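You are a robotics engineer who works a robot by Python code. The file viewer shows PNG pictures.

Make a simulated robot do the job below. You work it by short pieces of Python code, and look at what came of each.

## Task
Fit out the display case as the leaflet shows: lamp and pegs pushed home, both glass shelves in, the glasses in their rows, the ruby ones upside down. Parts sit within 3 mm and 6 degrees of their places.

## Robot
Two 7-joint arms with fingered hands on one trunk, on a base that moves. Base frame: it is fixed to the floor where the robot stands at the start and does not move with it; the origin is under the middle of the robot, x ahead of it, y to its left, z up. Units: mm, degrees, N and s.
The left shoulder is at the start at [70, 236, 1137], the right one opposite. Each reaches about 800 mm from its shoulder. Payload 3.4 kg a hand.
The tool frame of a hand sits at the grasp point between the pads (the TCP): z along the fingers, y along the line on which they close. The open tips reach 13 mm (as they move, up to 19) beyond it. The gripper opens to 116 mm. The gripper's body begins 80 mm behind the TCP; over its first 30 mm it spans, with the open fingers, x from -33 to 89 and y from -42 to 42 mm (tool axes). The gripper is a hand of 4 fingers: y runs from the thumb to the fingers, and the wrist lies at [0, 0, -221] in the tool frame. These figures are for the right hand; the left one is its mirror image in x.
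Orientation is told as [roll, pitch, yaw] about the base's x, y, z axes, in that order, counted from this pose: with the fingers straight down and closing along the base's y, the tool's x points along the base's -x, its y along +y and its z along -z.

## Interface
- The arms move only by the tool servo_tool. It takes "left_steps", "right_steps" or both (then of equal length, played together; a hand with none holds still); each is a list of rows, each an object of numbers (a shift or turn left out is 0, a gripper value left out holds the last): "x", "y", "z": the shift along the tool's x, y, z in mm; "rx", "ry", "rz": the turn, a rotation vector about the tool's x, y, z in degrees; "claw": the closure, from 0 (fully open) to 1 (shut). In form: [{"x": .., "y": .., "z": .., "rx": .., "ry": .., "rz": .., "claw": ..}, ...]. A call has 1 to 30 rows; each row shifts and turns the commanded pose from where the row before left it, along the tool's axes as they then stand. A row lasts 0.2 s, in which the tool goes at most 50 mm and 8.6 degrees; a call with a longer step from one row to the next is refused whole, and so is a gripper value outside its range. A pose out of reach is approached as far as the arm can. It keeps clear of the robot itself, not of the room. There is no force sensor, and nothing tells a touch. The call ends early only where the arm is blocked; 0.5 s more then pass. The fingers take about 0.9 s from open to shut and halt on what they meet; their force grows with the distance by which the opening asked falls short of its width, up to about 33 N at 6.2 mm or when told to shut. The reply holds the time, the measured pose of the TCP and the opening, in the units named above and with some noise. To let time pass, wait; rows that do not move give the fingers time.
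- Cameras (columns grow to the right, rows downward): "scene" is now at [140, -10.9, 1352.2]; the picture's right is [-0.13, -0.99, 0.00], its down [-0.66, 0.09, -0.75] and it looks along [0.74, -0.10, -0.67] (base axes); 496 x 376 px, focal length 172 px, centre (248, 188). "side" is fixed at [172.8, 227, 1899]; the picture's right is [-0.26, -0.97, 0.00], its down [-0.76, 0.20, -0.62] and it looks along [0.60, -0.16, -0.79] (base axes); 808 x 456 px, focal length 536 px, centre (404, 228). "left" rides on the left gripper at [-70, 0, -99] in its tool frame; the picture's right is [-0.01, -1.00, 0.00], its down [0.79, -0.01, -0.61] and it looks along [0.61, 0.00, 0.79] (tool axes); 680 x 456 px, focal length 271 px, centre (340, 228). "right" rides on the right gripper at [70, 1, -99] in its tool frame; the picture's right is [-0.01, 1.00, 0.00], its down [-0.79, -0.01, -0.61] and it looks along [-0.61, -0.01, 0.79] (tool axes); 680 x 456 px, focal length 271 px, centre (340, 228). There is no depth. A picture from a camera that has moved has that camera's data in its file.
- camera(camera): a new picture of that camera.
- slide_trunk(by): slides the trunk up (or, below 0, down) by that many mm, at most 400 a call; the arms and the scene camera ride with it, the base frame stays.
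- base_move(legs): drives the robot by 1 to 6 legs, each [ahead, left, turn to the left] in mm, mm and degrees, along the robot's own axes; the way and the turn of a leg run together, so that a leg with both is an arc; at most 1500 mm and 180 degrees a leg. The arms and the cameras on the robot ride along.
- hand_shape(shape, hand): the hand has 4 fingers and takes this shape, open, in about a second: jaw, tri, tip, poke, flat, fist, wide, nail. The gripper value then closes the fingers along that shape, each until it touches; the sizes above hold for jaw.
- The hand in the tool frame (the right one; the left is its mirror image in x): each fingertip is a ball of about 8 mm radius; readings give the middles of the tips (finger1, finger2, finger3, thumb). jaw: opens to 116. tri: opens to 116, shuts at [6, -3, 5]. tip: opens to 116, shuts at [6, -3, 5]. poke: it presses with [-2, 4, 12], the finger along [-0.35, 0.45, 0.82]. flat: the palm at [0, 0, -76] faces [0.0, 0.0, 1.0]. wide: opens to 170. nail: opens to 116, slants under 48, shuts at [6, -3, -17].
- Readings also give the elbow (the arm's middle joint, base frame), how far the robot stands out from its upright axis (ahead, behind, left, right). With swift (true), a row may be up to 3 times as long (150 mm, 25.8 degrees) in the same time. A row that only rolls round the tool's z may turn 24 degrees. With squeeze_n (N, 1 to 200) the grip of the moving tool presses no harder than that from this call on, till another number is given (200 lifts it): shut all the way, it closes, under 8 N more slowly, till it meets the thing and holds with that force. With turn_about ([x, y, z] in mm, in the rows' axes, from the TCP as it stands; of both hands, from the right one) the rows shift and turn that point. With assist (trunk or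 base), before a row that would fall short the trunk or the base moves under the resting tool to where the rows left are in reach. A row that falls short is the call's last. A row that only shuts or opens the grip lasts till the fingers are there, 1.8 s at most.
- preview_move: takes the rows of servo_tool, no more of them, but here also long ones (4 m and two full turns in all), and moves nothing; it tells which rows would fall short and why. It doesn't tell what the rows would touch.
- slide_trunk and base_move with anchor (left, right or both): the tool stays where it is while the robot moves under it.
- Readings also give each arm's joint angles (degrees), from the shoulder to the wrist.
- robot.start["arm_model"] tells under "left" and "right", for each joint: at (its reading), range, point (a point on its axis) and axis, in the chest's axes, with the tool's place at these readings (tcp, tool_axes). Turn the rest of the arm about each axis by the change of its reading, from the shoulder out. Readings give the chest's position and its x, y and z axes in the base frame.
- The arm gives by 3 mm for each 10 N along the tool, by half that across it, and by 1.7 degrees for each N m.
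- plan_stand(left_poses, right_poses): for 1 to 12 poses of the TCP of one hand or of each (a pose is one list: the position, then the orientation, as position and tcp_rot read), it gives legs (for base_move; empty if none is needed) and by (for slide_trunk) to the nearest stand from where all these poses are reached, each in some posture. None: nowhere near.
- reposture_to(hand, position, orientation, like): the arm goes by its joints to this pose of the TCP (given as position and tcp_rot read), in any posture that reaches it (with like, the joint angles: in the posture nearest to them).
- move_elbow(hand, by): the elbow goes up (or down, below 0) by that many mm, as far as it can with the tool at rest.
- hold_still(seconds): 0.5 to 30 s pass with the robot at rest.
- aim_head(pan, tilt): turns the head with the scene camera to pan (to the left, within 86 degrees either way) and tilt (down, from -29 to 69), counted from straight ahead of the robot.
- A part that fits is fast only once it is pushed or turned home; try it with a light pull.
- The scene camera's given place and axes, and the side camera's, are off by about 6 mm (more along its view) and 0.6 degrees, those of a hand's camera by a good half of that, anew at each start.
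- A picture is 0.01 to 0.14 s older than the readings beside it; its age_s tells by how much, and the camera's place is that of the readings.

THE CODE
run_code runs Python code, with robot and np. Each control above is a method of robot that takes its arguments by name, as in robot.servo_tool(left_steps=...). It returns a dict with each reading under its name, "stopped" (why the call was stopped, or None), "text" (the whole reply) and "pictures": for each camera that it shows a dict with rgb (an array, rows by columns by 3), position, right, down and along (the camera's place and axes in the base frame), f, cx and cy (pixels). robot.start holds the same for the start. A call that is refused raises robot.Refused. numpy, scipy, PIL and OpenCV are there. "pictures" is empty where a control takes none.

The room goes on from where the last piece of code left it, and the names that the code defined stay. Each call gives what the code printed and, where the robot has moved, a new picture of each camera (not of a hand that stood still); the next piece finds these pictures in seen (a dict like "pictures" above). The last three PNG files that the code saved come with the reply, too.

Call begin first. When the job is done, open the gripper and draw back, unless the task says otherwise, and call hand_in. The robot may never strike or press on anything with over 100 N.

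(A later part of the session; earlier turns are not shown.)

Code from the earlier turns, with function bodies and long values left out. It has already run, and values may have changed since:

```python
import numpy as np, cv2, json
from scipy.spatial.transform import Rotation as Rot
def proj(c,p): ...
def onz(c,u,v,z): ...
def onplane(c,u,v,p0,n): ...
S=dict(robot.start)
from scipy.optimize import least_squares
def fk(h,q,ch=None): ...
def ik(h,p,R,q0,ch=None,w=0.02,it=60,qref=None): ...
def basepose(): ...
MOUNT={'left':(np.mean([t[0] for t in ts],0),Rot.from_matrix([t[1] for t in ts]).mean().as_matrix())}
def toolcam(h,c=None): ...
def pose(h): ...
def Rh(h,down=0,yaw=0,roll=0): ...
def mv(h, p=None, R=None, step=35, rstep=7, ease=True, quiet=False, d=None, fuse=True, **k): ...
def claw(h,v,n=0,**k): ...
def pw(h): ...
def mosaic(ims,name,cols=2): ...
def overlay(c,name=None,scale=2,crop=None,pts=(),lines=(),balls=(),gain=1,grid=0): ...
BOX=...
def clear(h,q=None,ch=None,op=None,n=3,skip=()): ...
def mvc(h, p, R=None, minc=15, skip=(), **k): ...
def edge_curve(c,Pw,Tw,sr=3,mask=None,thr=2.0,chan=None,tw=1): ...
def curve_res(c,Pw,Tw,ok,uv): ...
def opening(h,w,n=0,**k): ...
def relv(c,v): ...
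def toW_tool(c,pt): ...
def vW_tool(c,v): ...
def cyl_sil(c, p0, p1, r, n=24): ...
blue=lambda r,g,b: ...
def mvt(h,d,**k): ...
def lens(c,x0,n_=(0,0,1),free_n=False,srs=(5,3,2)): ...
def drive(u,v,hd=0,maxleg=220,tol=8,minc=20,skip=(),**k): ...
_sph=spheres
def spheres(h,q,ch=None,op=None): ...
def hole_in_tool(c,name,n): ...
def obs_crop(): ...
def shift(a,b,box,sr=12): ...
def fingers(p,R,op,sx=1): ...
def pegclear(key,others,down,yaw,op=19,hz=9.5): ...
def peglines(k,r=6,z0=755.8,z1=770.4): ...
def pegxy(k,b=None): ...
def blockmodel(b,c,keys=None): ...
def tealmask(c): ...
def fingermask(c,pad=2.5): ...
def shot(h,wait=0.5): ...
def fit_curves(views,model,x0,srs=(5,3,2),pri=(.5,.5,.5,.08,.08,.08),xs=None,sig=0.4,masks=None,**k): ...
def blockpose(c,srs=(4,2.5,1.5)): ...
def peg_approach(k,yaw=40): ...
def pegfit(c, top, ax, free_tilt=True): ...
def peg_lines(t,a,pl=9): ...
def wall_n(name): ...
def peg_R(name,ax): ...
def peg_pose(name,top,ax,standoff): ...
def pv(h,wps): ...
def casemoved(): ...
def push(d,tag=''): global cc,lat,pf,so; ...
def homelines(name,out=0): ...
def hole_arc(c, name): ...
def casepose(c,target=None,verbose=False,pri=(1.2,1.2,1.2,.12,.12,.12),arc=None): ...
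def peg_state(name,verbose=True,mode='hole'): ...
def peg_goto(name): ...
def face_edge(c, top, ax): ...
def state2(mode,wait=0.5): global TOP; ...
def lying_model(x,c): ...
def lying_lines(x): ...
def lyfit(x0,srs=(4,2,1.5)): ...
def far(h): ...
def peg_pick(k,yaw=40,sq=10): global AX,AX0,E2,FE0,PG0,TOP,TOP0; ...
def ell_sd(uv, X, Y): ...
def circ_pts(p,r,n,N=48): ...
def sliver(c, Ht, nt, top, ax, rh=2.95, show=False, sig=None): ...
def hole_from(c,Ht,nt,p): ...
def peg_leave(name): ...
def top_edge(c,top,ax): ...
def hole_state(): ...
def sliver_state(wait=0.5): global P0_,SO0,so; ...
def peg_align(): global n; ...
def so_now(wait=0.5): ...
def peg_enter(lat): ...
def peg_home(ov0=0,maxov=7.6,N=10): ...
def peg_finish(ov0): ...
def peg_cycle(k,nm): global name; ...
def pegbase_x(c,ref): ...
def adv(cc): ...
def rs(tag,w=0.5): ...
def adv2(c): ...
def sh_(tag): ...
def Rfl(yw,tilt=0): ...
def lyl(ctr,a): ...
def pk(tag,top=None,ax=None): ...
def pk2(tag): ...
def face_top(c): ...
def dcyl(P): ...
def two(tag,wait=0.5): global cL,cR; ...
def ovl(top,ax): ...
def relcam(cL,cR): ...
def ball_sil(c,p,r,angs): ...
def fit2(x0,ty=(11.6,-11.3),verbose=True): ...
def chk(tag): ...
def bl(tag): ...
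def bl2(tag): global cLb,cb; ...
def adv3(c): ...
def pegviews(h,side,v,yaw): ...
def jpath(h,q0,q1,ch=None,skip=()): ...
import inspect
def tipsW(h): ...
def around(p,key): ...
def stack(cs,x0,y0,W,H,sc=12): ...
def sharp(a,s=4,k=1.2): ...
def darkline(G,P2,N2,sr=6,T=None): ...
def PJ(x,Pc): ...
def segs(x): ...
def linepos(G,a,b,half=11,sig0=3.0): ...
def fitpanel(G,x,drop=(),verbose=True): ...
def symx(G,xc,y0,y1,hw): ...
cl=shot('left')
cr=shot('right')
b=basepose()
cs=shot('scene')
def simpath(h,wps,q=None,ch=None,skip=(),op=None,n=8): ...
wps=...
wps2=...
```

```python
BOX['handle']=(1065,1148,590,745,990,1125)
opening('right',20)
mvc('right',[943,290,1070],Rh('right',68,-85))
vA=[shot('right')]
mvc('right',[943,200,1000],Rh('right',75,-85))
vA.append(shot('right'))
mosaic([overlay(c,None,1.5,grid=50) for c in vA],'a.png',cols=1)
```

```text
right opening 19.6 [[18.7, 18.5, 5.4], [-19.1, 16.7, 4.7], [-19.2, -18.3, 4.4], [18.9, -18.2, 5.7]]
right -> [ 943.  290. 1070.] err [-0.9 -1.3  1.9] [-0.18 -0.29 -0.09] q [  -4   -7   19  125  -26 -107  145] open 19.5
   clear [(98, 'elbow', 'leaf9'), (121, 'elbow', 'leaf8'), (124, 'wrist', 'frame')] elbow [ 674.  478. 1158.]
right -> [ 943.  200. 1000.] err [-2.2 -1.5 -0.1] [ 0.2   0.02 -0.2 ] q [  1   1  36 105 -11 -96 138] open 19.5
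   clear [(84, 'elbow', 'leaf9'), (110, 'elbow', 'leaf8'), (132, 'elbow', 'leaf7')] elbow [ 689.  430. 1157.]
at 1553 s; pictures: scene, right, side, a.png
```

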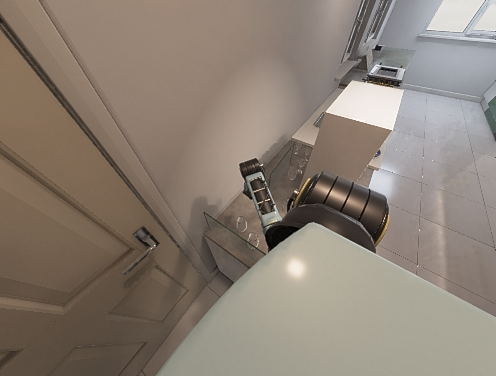

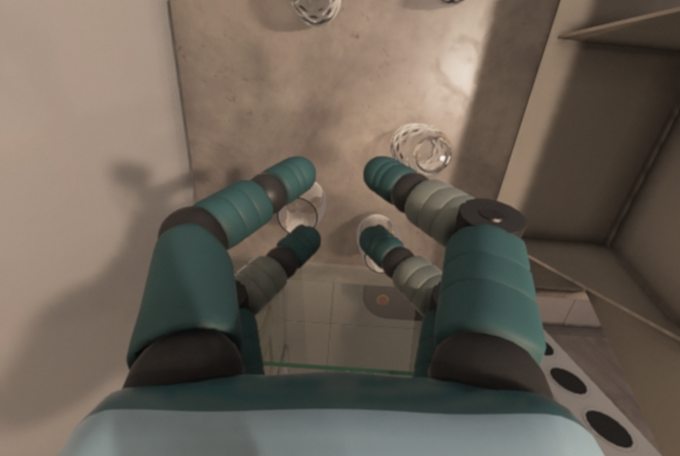

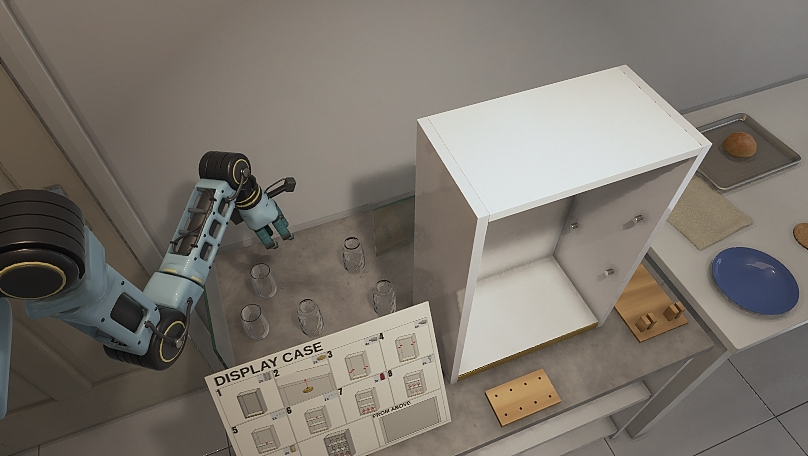

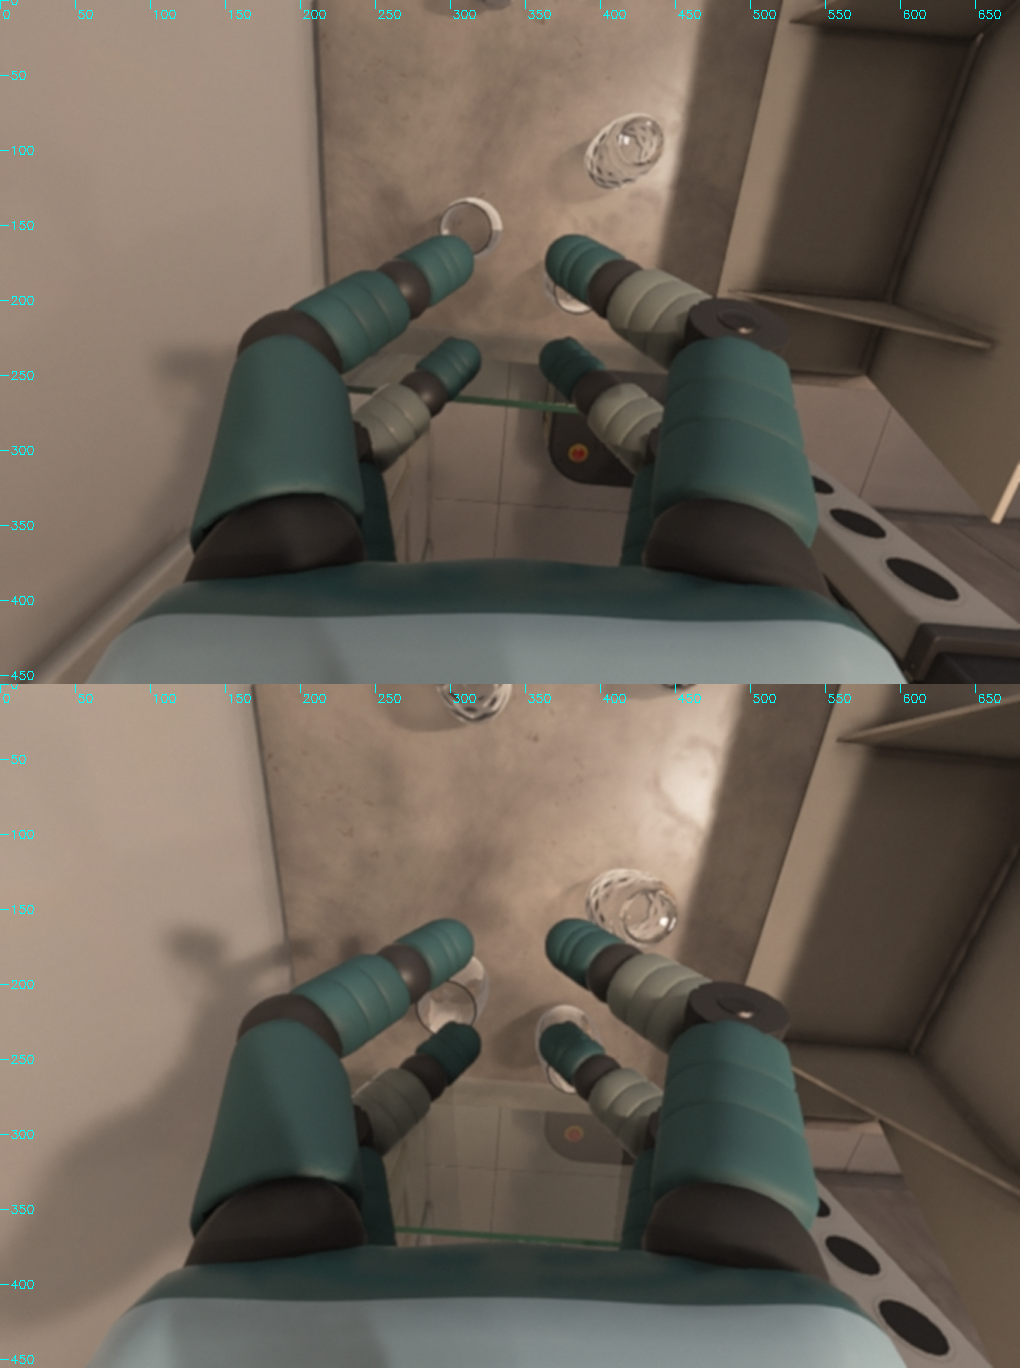

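```python
mvc('right',[943,405,1010],Rh('right',85,-80))
vA.append(shot('right'))
mvc('right',[943,440,990],Rh('right',80,-75))
vA.append(shot('right'))
mosaic([overlay(c,None,1.5,grid=50) for c in vA[2:]],'a.png',cols=1)
```

```text
right -> [ 943.  405. 1010.] err [-3.3 -2.3 -0.4] [-0.2  -0.03 -0.1 ] q [ -10  -10   10  121  -14 -107  154] open 19.5
   clear [(66, 'tip', 'shA'), (110, 'elbow', 'leaf9'), (119, 'wrist', 'frame')] elbow [ 644.  494. 1160.]
right -> [943. 440. 990.] err [-2.6  1.5  1.1] [ 0.03 -0.1  -0.28] q [ -14  -10    0  118  -19 -101  159] open 19.5
   clear [(54, 'tip', 'shA'), (116, 'elbow', 'leaf9'), (124, 'wrist', 'frame')] elbow [ 630.  496. 1159.]
at 1558 s; pictures: scene, right, side, a.png
```

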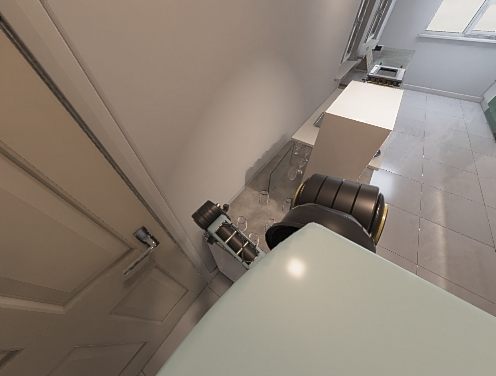

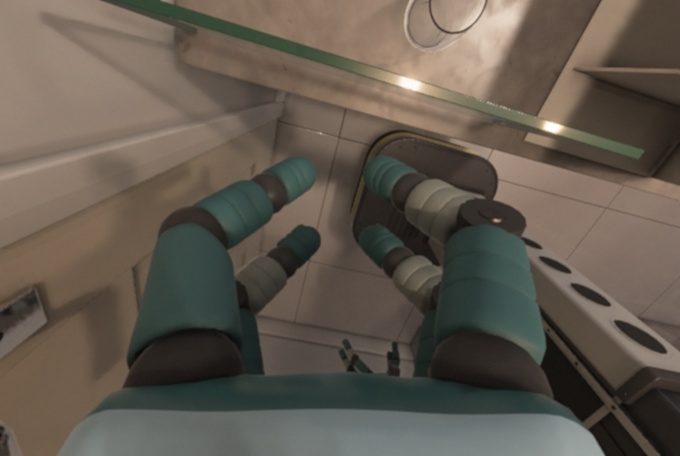

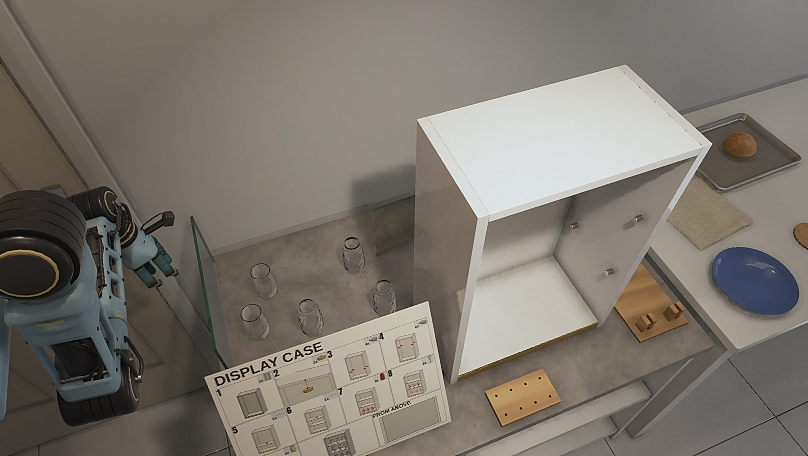

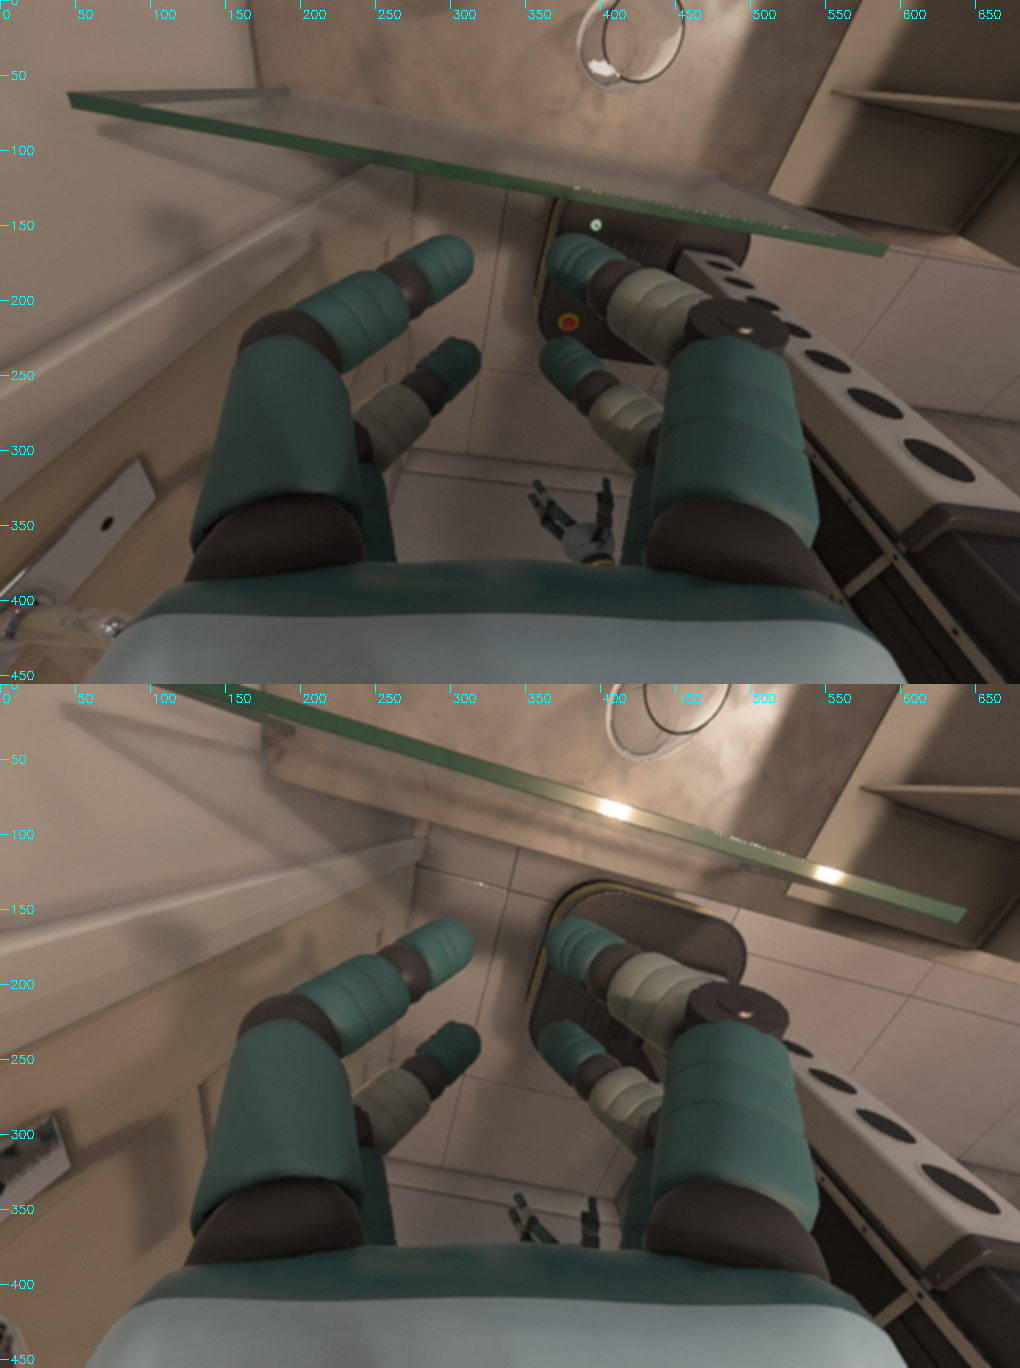

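```python
def shelfP(x,a,b,z):
    u,v,yw=x[:3];c_,s_=np.cos(np.radians(yw)),np.sin(np.radians(yw));return np.array([u+a*c_-b*s_,v+a*s_+b*c_,z])
def shelf_lines(x):
    L,H,T=x[3:6];o=[]
    for z in(743+H,743): o.append([shelfP(x,a*L/2,b*T/2,z) for a,b in[(1,1),(1,-1),(-1,-1),(-1,1),(1,1)]])
    for a in(1,-1):
        for b in(1,-1): o.append([shelfP(x,a*L/2,b*T/2,743),shelfP(x,a*L/2,b*T/2,743+H)])
    return o
ob=[(2,1,-1,1,44.5,61.5),(2,1,1,1,48.5,72),(2,-1,-1,1,592,163),(2,-1,1,1,587,172),(3,-1,-1,1,644,151),(3,-1,1,1,637,160),(2,1,-1,0,192,58.5),(3,1,-1,0,196,30)]
def res(x): return np.concatenate([proj(vA[i],shelfP(x,a*x[3]/2,b*x[5]/2,743+t*x[4]))-[u,v] for i,a,b,t,u,v in ob]+[[(x[3]-358)*0.3]])
s=least_squares(res,[943,380,0,358,185,6]);xA=s.x;print(xA,s.fun.round(1))
def seg(a,b,n): 
    a,b=np.array(a,float),np.array(b,float);return np.linspace(a,b,n),np.tile((b-a)/np.linalg.norm(b-a),(n,1))
def shelf_model(x,c):
    L,H,T=x[3:6];o=[]
    for b in(1,-1): o.append(seg(shelfP(x,-L/2+5,b*T/2,743+H),shelfP(x,L/2-5,b*T/2,743+H),50))
    for a in(1,-1):
        o.append(seg(shelfP(x,a*L/2,-1.5,743+H),shelfP(x,a*L/2,1.5,743+H),6))
    side=-1 if (c['position']-shelfP(x,0,0,0))@(shelfP(x,0,1,0)-shelfP(x,0,0,0))<0 else 1
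    for a in(1,-1): o.append(seg(shelfP(x,a*L/2,side*T/2,750),shelfP(x,a*L/2,side*T/2,743+H-8),20))
    return np.vstack([k[0] for k in o]),np.vstack([k[1] for k in o])
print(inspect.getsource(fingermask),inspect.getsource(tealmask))
mosaic([overlay(c,None,1.5,lines=shelf_lines(xA)) for c in vA[2:]],'a.png',cols=1)
```

```text
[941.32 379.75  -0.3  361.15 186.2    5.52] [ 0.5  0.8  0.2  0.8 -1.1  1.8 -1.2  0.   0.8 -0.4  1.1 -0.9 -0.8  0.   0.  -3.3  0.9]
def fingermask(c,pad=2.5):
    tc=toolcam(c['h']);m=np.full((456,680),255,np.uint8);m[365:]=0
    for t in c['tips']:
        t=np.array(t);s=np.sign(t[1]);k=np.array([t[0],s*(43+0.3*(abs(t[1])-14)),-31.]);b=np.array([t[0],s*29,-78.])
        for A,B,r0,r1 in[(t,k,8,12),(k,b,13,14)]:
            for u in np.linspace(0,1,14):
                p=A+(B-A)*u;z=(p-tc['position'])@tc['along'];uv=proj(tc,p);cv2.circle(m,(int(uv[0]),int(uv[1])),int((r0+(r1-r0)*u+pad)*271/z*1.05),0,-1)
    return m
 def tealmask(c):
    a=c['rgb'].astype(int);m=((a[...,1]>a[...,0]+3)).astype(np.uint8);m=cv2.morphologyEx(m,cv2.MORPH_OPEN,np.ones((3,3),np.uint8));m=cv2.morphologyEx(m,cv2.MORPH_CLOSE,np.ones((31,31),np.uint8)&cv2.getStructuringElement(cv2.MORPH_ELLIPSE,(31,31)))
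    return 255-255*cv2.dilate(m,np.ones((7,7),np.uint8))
at 1558 s; pictures: a.png
```

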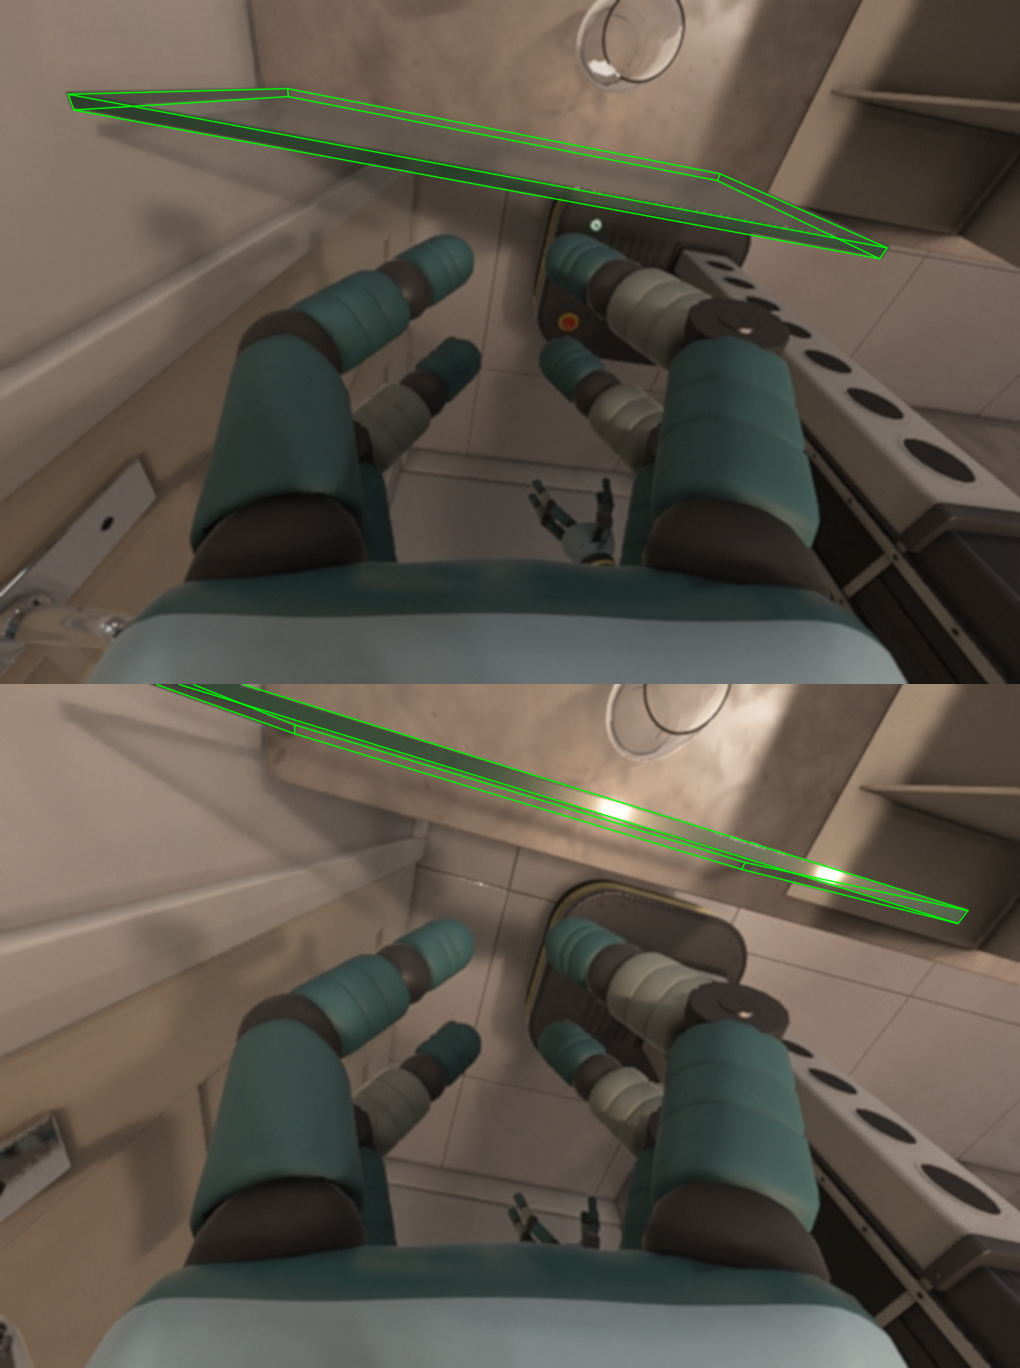

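```python
def fmask(c):
    m=fingermask(c,pad=4)
    return m
for vs in (vA,vA[2:],vA[1:3]):
    x,dx,e=fit_curves(vs,shelf_model,xA,srs=(4,2.5,2),masks=[fmask(c) for c in vs],xs=[20,20,5,20,20,0.2]);print(x,e,dx.round(2).tolist())
xA,dx,e=fit_curves(vA,shelf_model,xA,srs=(4,2.5,2),masks=[fmask(c) for c in vA],xs=[20,20,5,20,20,0.2])
```

```text
[941.01 379.37  -0.24 353.97 188.73   5.65] 0.17034169065501714 [[-0.01, 0.07, -0.01, -0.01, -0.0, -0.0], [0.0, -0.03, 0.01, 0.0, 0.0, 0.0], [0.02, -0.01, 2.25, -0.01, 0.01, -0.01], [-0.01, -0.02, -0.03, 0.22, -0.01, 0.07]]
[941.   379.48  -0.25 356.57 187.62   5.72] 0.17594786367307044 [[0.02, -0.0, 1.96, -0.01, 0.01, -0.01], [-0.02, -0.0, -0.01, 0.17, -0.01, 0.07]]
[941.22 378.36  -0.26 355.7  189.72   5.74] 0.10272284668427911 [[-0.0, 0.0, -0.0, -0.0, -0.0, -0.0], [0.0, -0.0, 0.0, -0.01, -0.0, -0.0]]
at 1558 s; pictures: none, as the robot has not moved
```

```python
opening('right',44)
RA=Rh('right',90,-0.25)
mvc('right',[941,385,1000],Rh('right',90,-40))
mvc('right',[941,379.5,975],RA,skip=('shA',))
e0=shot('right')
def edgewidth(c,rows=(20,60,100,140)):
    a=c['rgb'].astype(float);g=a[...,1]-0.5*(a[...,0]+a[...,2]);g=g/a.mean(2)*100;o=[]
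    for r in rows:
        pr=g[r-4:r+5].mean(0);o.append(pr)
    return o
print(pose('right'))
overlay(e0,'a.png',1.5,lines=shelf_lines(xA),grid=50)
```

```text
right opening 43.2 [[18.6, 29.9, 5.2], [-19.0, 29.8, 5.0], [-18.8, -28.5, 4.1], [18.7, -29.9, 5.2]]
right -> [ 941.  385. 1000.] err [-2.6 -0.9  0.7] [ 0.   0.  -0.3] q [ -10    5   10  118    7 -108  123] open 43.3
   clear [(57, 'tip', 'shA'), (84, 'elbow', 'leaf9'), (108, 'elbow', 'leaf8')] elbow [ 644.  422. 1158.]
right -> [941.  379.5 975. ] err [-1.7 -0.4  0.4] [-0.   -0.1  -0.25] q [ -13   17    4  113   18 -100   94] open 43.3
   clear [(82, 'cam', 'frame'), (94, 'elbow', 'leaf9'), (109, 'cam', 'wall')] elbow [ 634.  364. 1168.]
(array([938.82, 378.86, 975.7 ]), array([[ 1.  , -0.01,  0.  ],
       [-0.01, -1.  , -0.  ],
       [ 0.  , -0.  , -1.  ]]))
at 1563 s; pictures: scene, right, side, a.png
```

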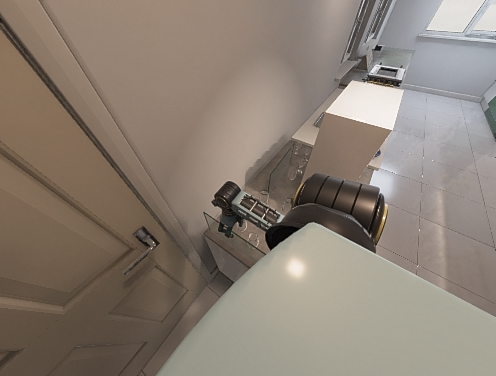

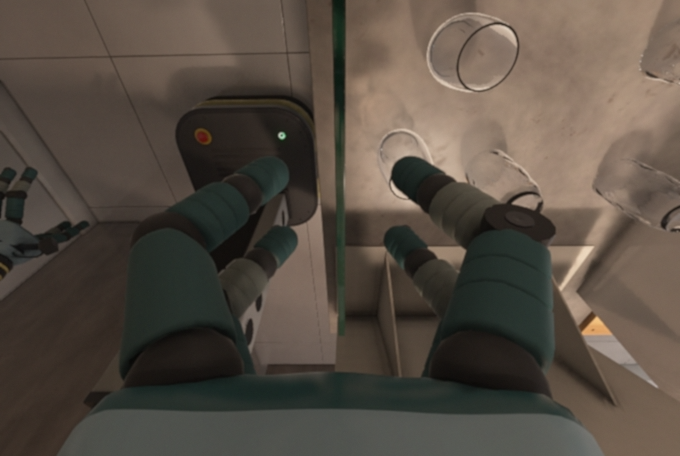

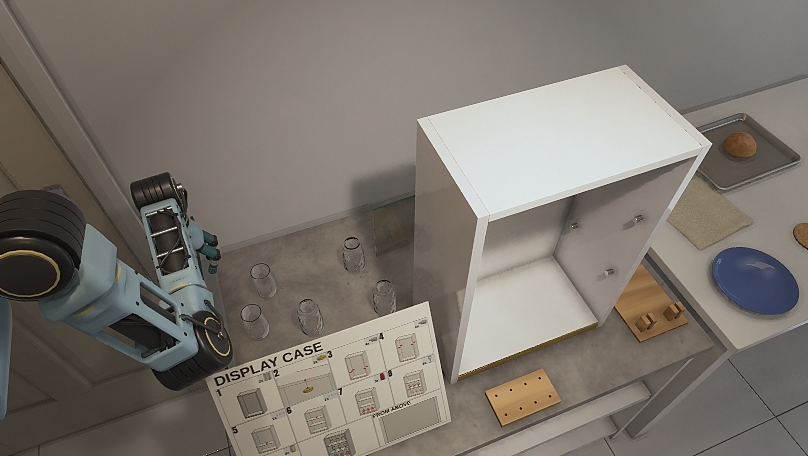

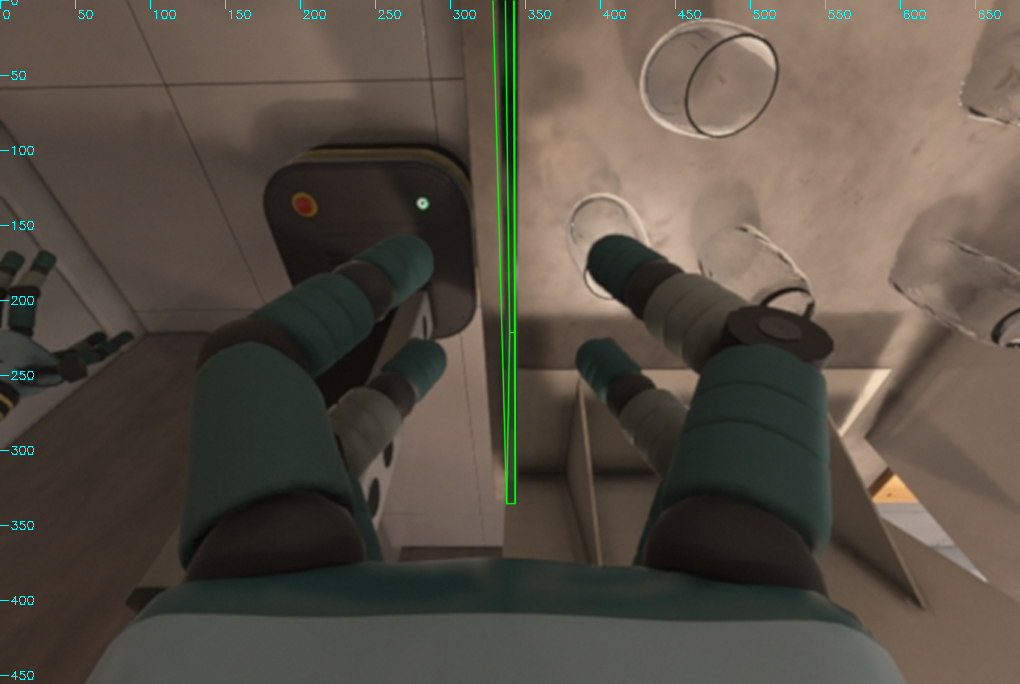

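```python
def strip(c,rows=range(8,360,16),h='right'):
    # left and right border (px) of the green edge face in each row band
    a=c['rgb'].astype(float);g=(a[...,1]-a[...,0])/(a.mean(2)+10)*100;o=[]
    for r in rows:
        pr=g[r-5:r+6,:].mean(0);lum=np.log(a[r-5:r+6].mean((0,2)));o.append((r,pr,lum))
    return o
EV=[e0]
for z in(935,905,885):
    mv('right',[941+1.5,379.5-0.5,z],RA,step=15);EV.append(shot('right'))
mosaic([overlay(c,None,2,crop=(260,0,420,400),gain=2,grid=20) for c in EV],'a.png',cols=4)
print([c['position'].round(1) for c in EV])
```

```text
right -> [942.5 379.  935. ] err [-2.2 -1.9  0.9] [-0.   -0.1  -0.25] q [-13  16   2 106  16 -93  93] open 43.3
right -> [942.5 379.  905. ] err [-1.8 -2.2  0.8] [-0.   -0.1  -0.25] q [-12  16   1 100  15 -88  92] open 43.3
right -> [942.5 379.  885. ] err [-2.  -1.   0.8] [-0.   -0.1  -0.25] q [-11  15   1  96  15 -84  91] open 43.3
[array([1009.3,  375.9, 1077.5]), array([1010.8,  375.3, 1037.1]), array([1010.7,  375.3, 1007.5]), array([1010.9,  375.1,  987.1])]
at 1569 s; pictures: scene, right, side, a.png
```

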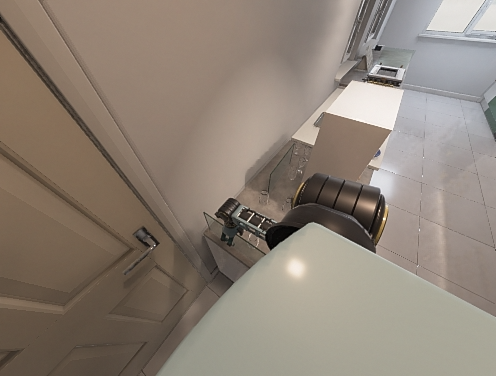

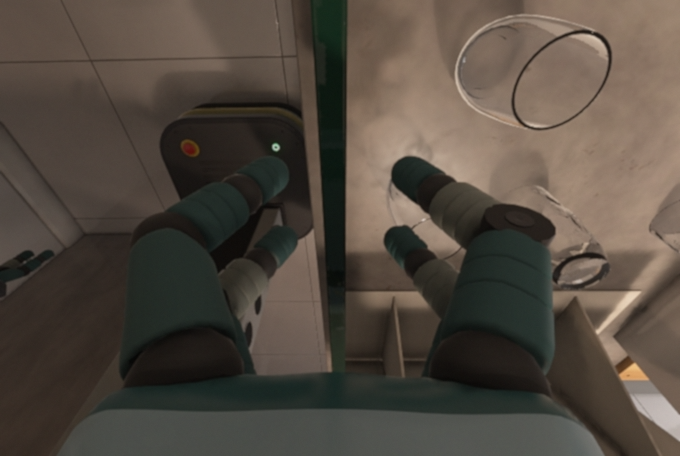

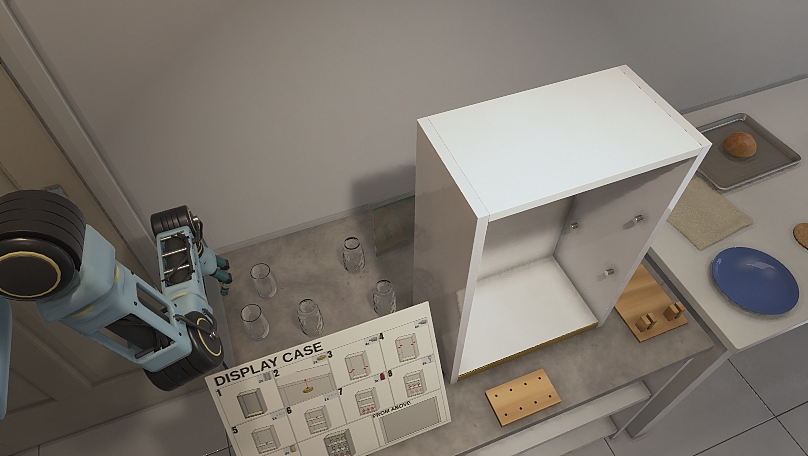

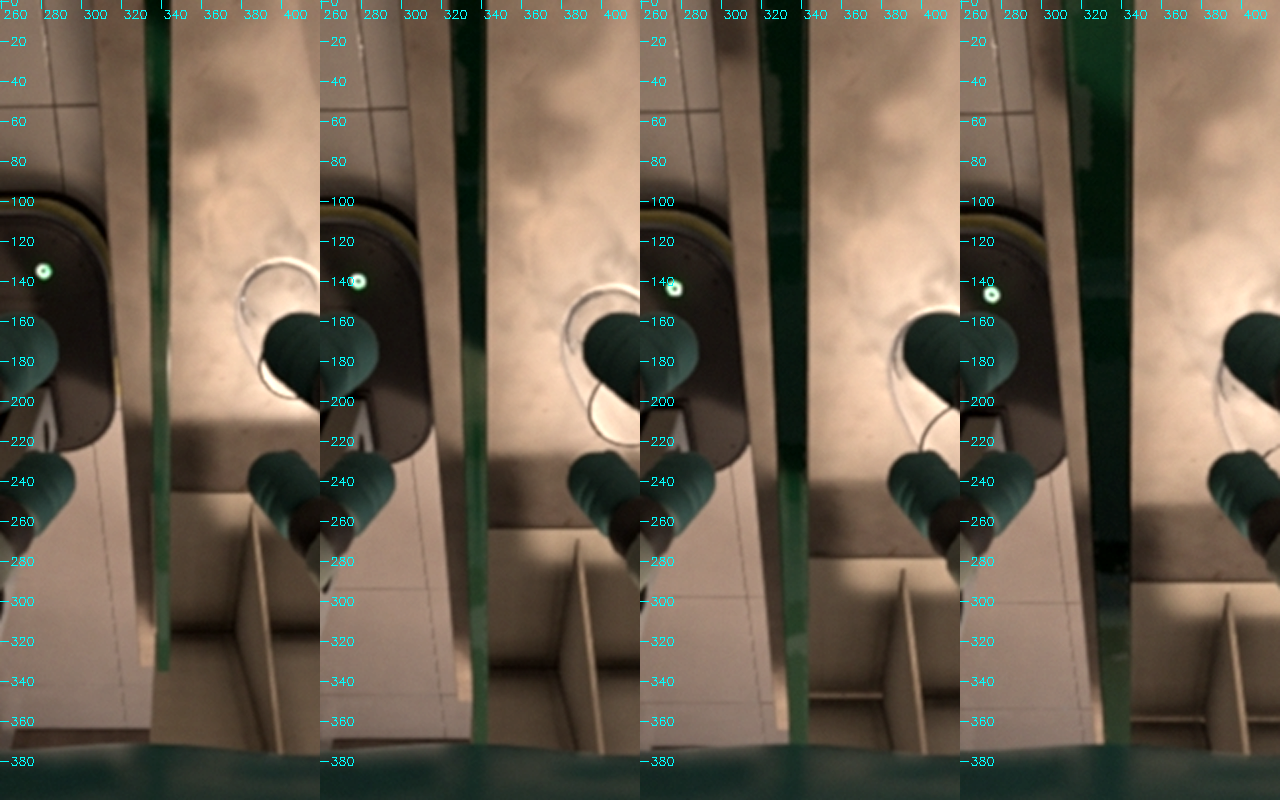

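```python
def stripfit(c,x0,T=6.0,h='right',srs=(8,4,2)):
    # x: y at tool x=0, slope dy/dx, z of edge, slope dz/dx
    tc=toolcam(h,c);x=np.array(x0,float)
    def model(x):
        d=x[2]-MOUNT[h][0][2];sg=1 if h=='right' else -1
        xs=sg*(71-d*np.tan(np.radians(np.linspace(0,62,50))));P=[];Tn=[]
        for b in(-1,1): P.append(np.c_[xs,x[0]+x[1]*xs+b*T/2,x[2]+x[3]*xs]);Tn.append(np.tile([1,x[1],x[3]],(50,1)))
        return np.vstack(P),np.vstack(Tn)
    for sr in srs:
        Pm,Tm=model(x);ok,uv=edge_curve(tc,Pm,Tm,sr=sr,thr=6)
        s=least_squares(lambda y:np.r_[curve_res(tc,*model(y),ok,uv),y[3]*20],x,loss='cauchy',f_scale=0.3);x=s.x
    return x,round(float(np.median(abs(s.fun))),2),int(ok.sum())
for c in EV:
    z0=c['position'][2]-930-101.4
    x,e,n=stripfit(c,[-0.5,0,z0,0],srs=(4,3,2));print(x,np.degrees(x[[1,3]]),e,n,'dist',x[2]+101.4,'top z',c['position'][2]-x[2]-101.4)
```

```text
[ 0.17 -0.   50.5   0.09] [-0.11  5.42] 0.18 82 dist 151.90478212754584 top z 925.5854838153272
[-0.73 -0.   10.91 -0.  ] [-0.12 -0.11] 0.15 89 dist 112.30529823958808 top z 924.8344556711971
[ -0.59  -0.   -18.48  -0.04] [-0.03 -2.29] 0.1 85 dist 82.91552747379049 top z 924.5760342472475
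[ -0.17  -0.   -43.25   0.  ] [-0.09  0.15] 0.15 98 dist 58.15295578562165 top z 928.9372607675083
at 1569 s; pictures: none, as the robot has not moved
```

```python
mv('right',d=[0,0,-18],step=8);EV.append(shot('right'))
def widths(c,r=40):
    a=c['rgb'].astype(float);pr=(a[r-8:r+9,:,0].mean(0)/255)**2.2
    j=250+np.argmin(cv2.blur(pr[None,250:420],(9,1))[0]);lo=pr[j]
    o=[]
    for s in(-1,1):
        k=j
        while pr[k]<0.035+lo:k+=s
        hi=pr[k+4*s];th=(lo+hi)/2;k=j
        while pr[k]<th:k+=s
        o.append(k-s*(pr[k]-th)/(pr[k]-pr[k-s]))
    return o
Wd=[]
for c in EV:
    o=widths(c);Wd.append((c['position'][2],o[1]-o[0]));print(np.round(o,1),Wd[-1])
Wd=np.array(Wd)
s=least_squares(lambda y:329.3*y[1]/(Wd[:,0]-y[0])+y[2]-Wd[:,1],[930,6,0]);print(s.x,s.fun)
s=least_squares(lambda y:329.3*6/(Wd[:,0]-y[0])+y[1]-Wd[:,1],[930,0]);print(s.x,s.fun)
print(stripfit(EV[-1],[-0.3,0,-62,0]))
```

```text
right -> [942.5 379.  867. ] err [-2.  -0.8  0.1] [-0.   -0.1  -0.25] q [-10  14   0  92  14 -81  91] open 43.3
[331.9 345.3] (np.float64(1077.490265942873), np.float64(13.357502820358093))
[325.1 343.3] (np.float64(1037.1397539107852), np.float64(18.216509580709953))
[319.2 344.3] (np.float64(1007.4915617210381), np.float64(25.10758367626852))
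[309.4 346.8] (np.float64(987.0902165531298), np.float64(37.377925052777414))
[298.4 349.4] (np.float64(968.790469108271), np.float64(51.04006349252137))
[921.6    7.94  -4.02] [-0.6   0.4   1.32 -1.47  0.35]
[930.53   0.18] [ 0.26  0.49  0.74 -2.27  0.77]
(array([ -0.08,  -0.  , -62.17,  -0.  ]), 0.15, 97)
at 1571 s; pictures: scene, right, side
```

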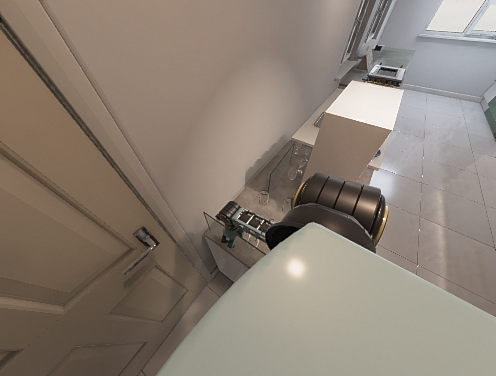

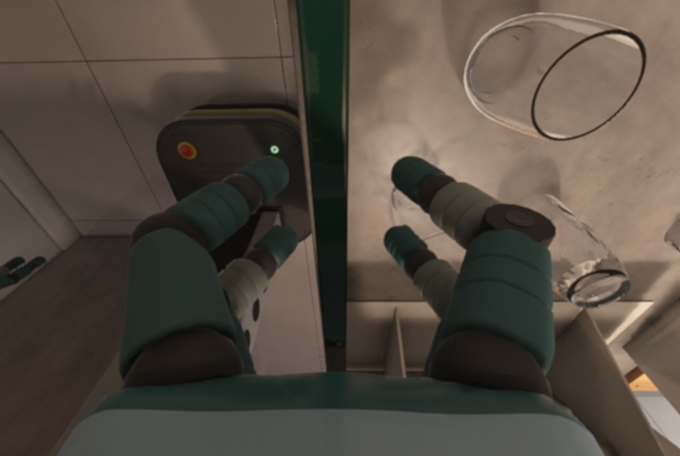

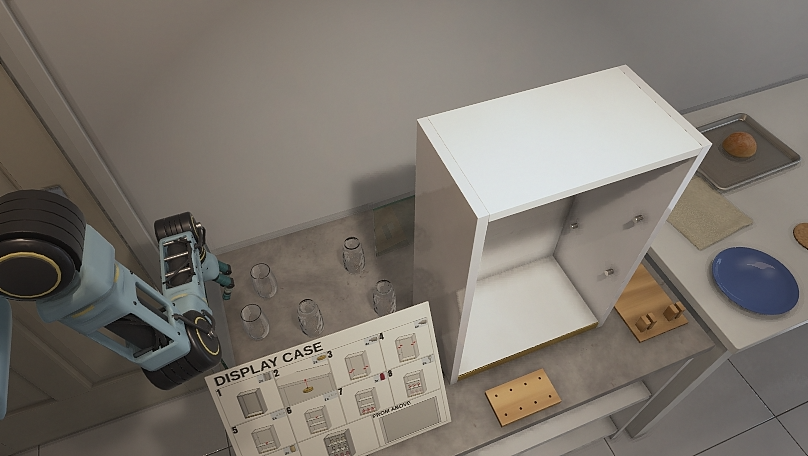

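```python
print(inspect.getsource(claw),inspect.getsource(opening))
opening('right',18)
mv('right',d=[0,0,-10],step=4);c=shot('right');print(stripfit(c,[-0.1,0,-72,0]))
opening('right',9)
claw('right',1,squeeze_n=200);gA0=shot('right');print(stripfit(gA0,[-0.1,0,-72,0]))
mv('right',d=[0,0,15],step=4);gA1=shot('right');print(stripfit(gA1,[-0.1,0,-72,0]))
mosaic([gA0,gA1],'a.png')
```

```text
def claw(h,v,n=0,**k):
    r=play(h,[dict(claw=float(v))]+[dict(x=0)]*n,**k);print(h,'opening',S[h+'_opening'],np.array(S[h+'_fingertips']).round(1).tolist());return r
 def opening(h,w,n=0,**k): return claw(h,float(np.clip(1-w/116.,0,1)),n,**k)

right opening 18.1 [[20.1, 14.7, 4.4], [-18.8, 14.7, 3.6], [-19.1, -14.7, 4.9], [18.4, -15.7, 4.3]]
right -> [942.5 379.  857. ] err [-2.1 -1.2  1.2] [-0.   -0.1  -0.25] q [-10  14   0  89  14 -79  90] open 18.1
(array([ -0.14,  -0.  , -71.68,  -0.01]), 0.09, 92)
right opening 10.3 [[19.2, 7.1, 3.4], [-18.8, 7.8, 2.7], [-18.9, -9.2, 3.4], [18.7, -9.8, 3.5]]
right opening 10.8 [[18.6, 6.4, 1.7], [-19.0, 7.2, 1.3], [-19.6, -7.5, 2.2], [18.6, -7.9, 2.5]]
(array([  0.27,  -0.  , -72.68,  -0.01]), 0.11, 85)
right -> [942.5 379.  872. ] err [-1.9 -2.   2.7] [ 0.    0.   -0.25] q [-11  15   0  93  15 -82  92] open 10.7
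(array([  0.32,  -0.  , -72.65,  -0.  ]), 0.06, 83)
at 1579 s; pictures: scene, right, side, a.png
```

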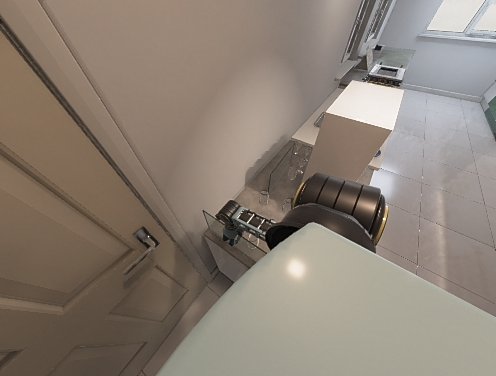

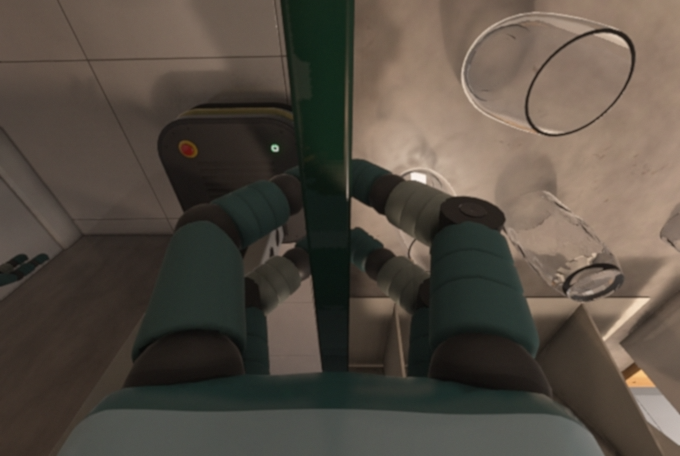

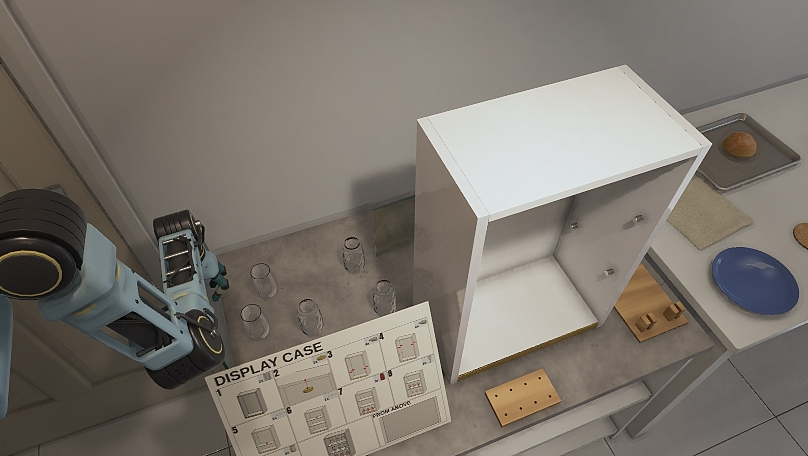

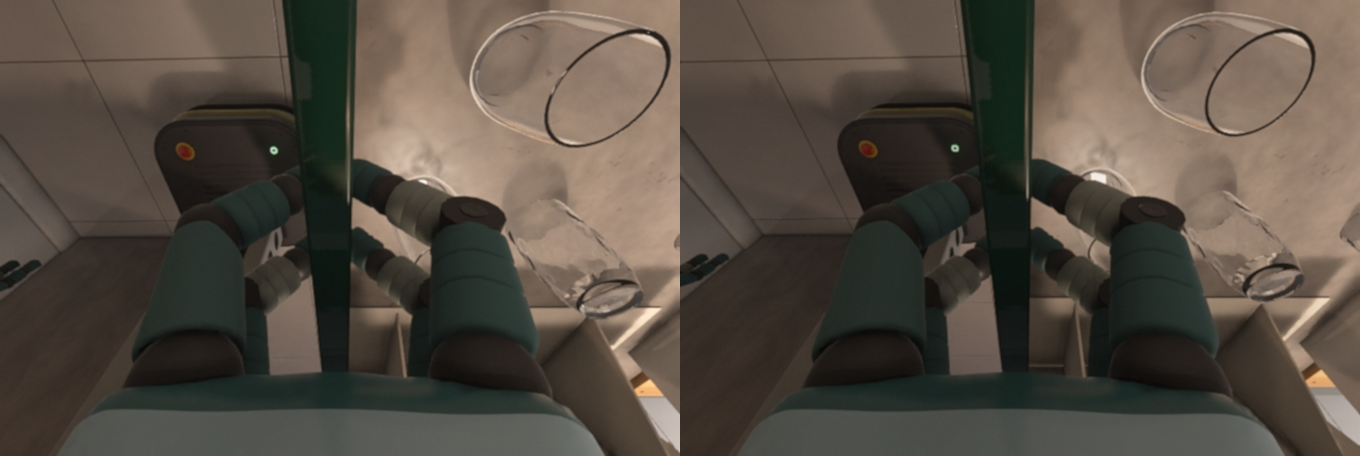

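```python
HELD={'left':[],'right':[]}
def spheres(h,q,ch=None,op=None):
    o=_sph(h,q,ch,op);p,R,_,_=fk(h,q,ch);sx=-1 if h=='left' else 1
    return o+[('box',p+R@[-sx*45,0,-105],17),('cam',p+R@[sx*76,0,-110],22)]+[('held',p+R@np.array(a),r) for a,r in HELD[h]]
def shelf_spheres(z0=-72.7,H=186):
    o=[]
    for x_ in np.linspace(-176,176,15): o+=[((x_,0,z0+3),3),((x_,0,z0+H-3),3)]
    for z_ in np.linspace(z0+3,z0+H-3,9): o+=[((-176,0,z_),3),((176,0,z_),3)]
    return o
HELD['right']=shelf_spheres();BOXOLD={'shA':BOX.pop('shA')};BOX['table']=(446,1150,-660,420,0,742)
mvc('right',[935,380,905],RA,step=10,minc=8)
mvc('right',[930,490,905],RA,step=15)
print(stripfit(shot('right'),[0.3,0,-72.6,0]))
drive(300,676,0)
print(stripfit(shot('right'),[0.3,0,-72.6,0]))
```

```text
right -> [935. 380. 905.] err [-0.5 -0.2 -1. ] [ 0.    0.   -0.25] q [-14  16   1 102  15 -88  93] open 10.7
   clear [(21, 'held', 'frame'), (32, 'held', 'wall'), (44, 'held', 'am2')] elbow [ 629.  376. 1169.]
Traceback (most recent call last):
  File "code214", line 12, in <module>
    mvc('right',[930,490,905],RA,step=15)
    ~~~^^^^^^^^^^^^^^^^^^^^^^^^^^^^^^^^^^
  File "code39", line 10, in mvc
    if worst[0]<minc: raise Short('too close %s'%(worst,))
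                      ^^^^^^^^^^^^^^^^^^^^^^^^^^^^^^^^^^^^
Short: too close (2, 'held', 'frame')
at 1581 s; pictures: scene, right, side
```

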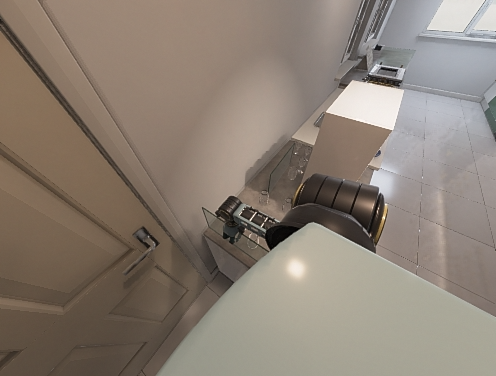

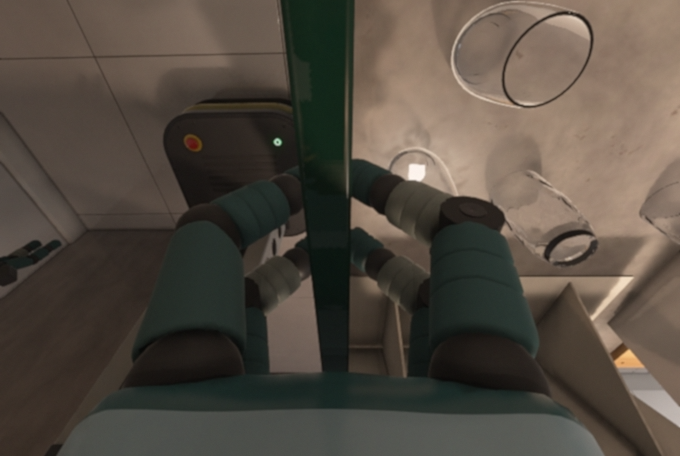

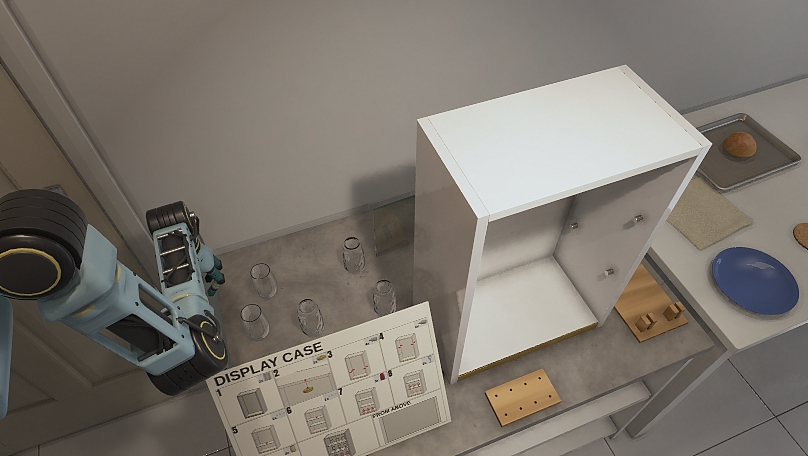

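```python
mvc('right',[912,385,905],RA,step=10,minc=12)
mvc('right',[905,480,905],RA,step=15)
print(stripfit(shot('right'),[0.3,0,-72.6,0]))
drive(300,676,0)
print(stripfit(shot('right'),[0.3,0,-72.6,0]))
```

```text
right -> [912. 385. 905.] err [-1.3 -2.1  0.8] [ 0.    0.   -0.25] q [-19  15   2 106  15 -87  93] open 10.7
   clear [(30, 'held', 'frame'), (33, 'held', 'leaf7'), (35, 'held', 'leafbase')] elbow [ 609.  377. 1171.]
right -> [905. 480. 905.] err [-1.5 -1.   0.8] [ 0.    0.   -0.25] q [-18   8 -10 108   4 -89 103] open 10.3
   clear [(34, 'held', 'frame'), (64, 'held', 'wall'), (76, 'held', 'table')] elbow [ 607.  418. 1159.]
(array([ -0.29,  -0.01, -71.73,  -0.01]), 0.09, 82)
base [298.8 673.8   0.1] legs 2 t 1589.8 clear (23, 'hand', 'leaf9', 'right')
(array([ -1.79,   0.03, -64.95,  -0.19]), 0.16, 70)
at 1590 s; pictures: scene, right, left, side
```

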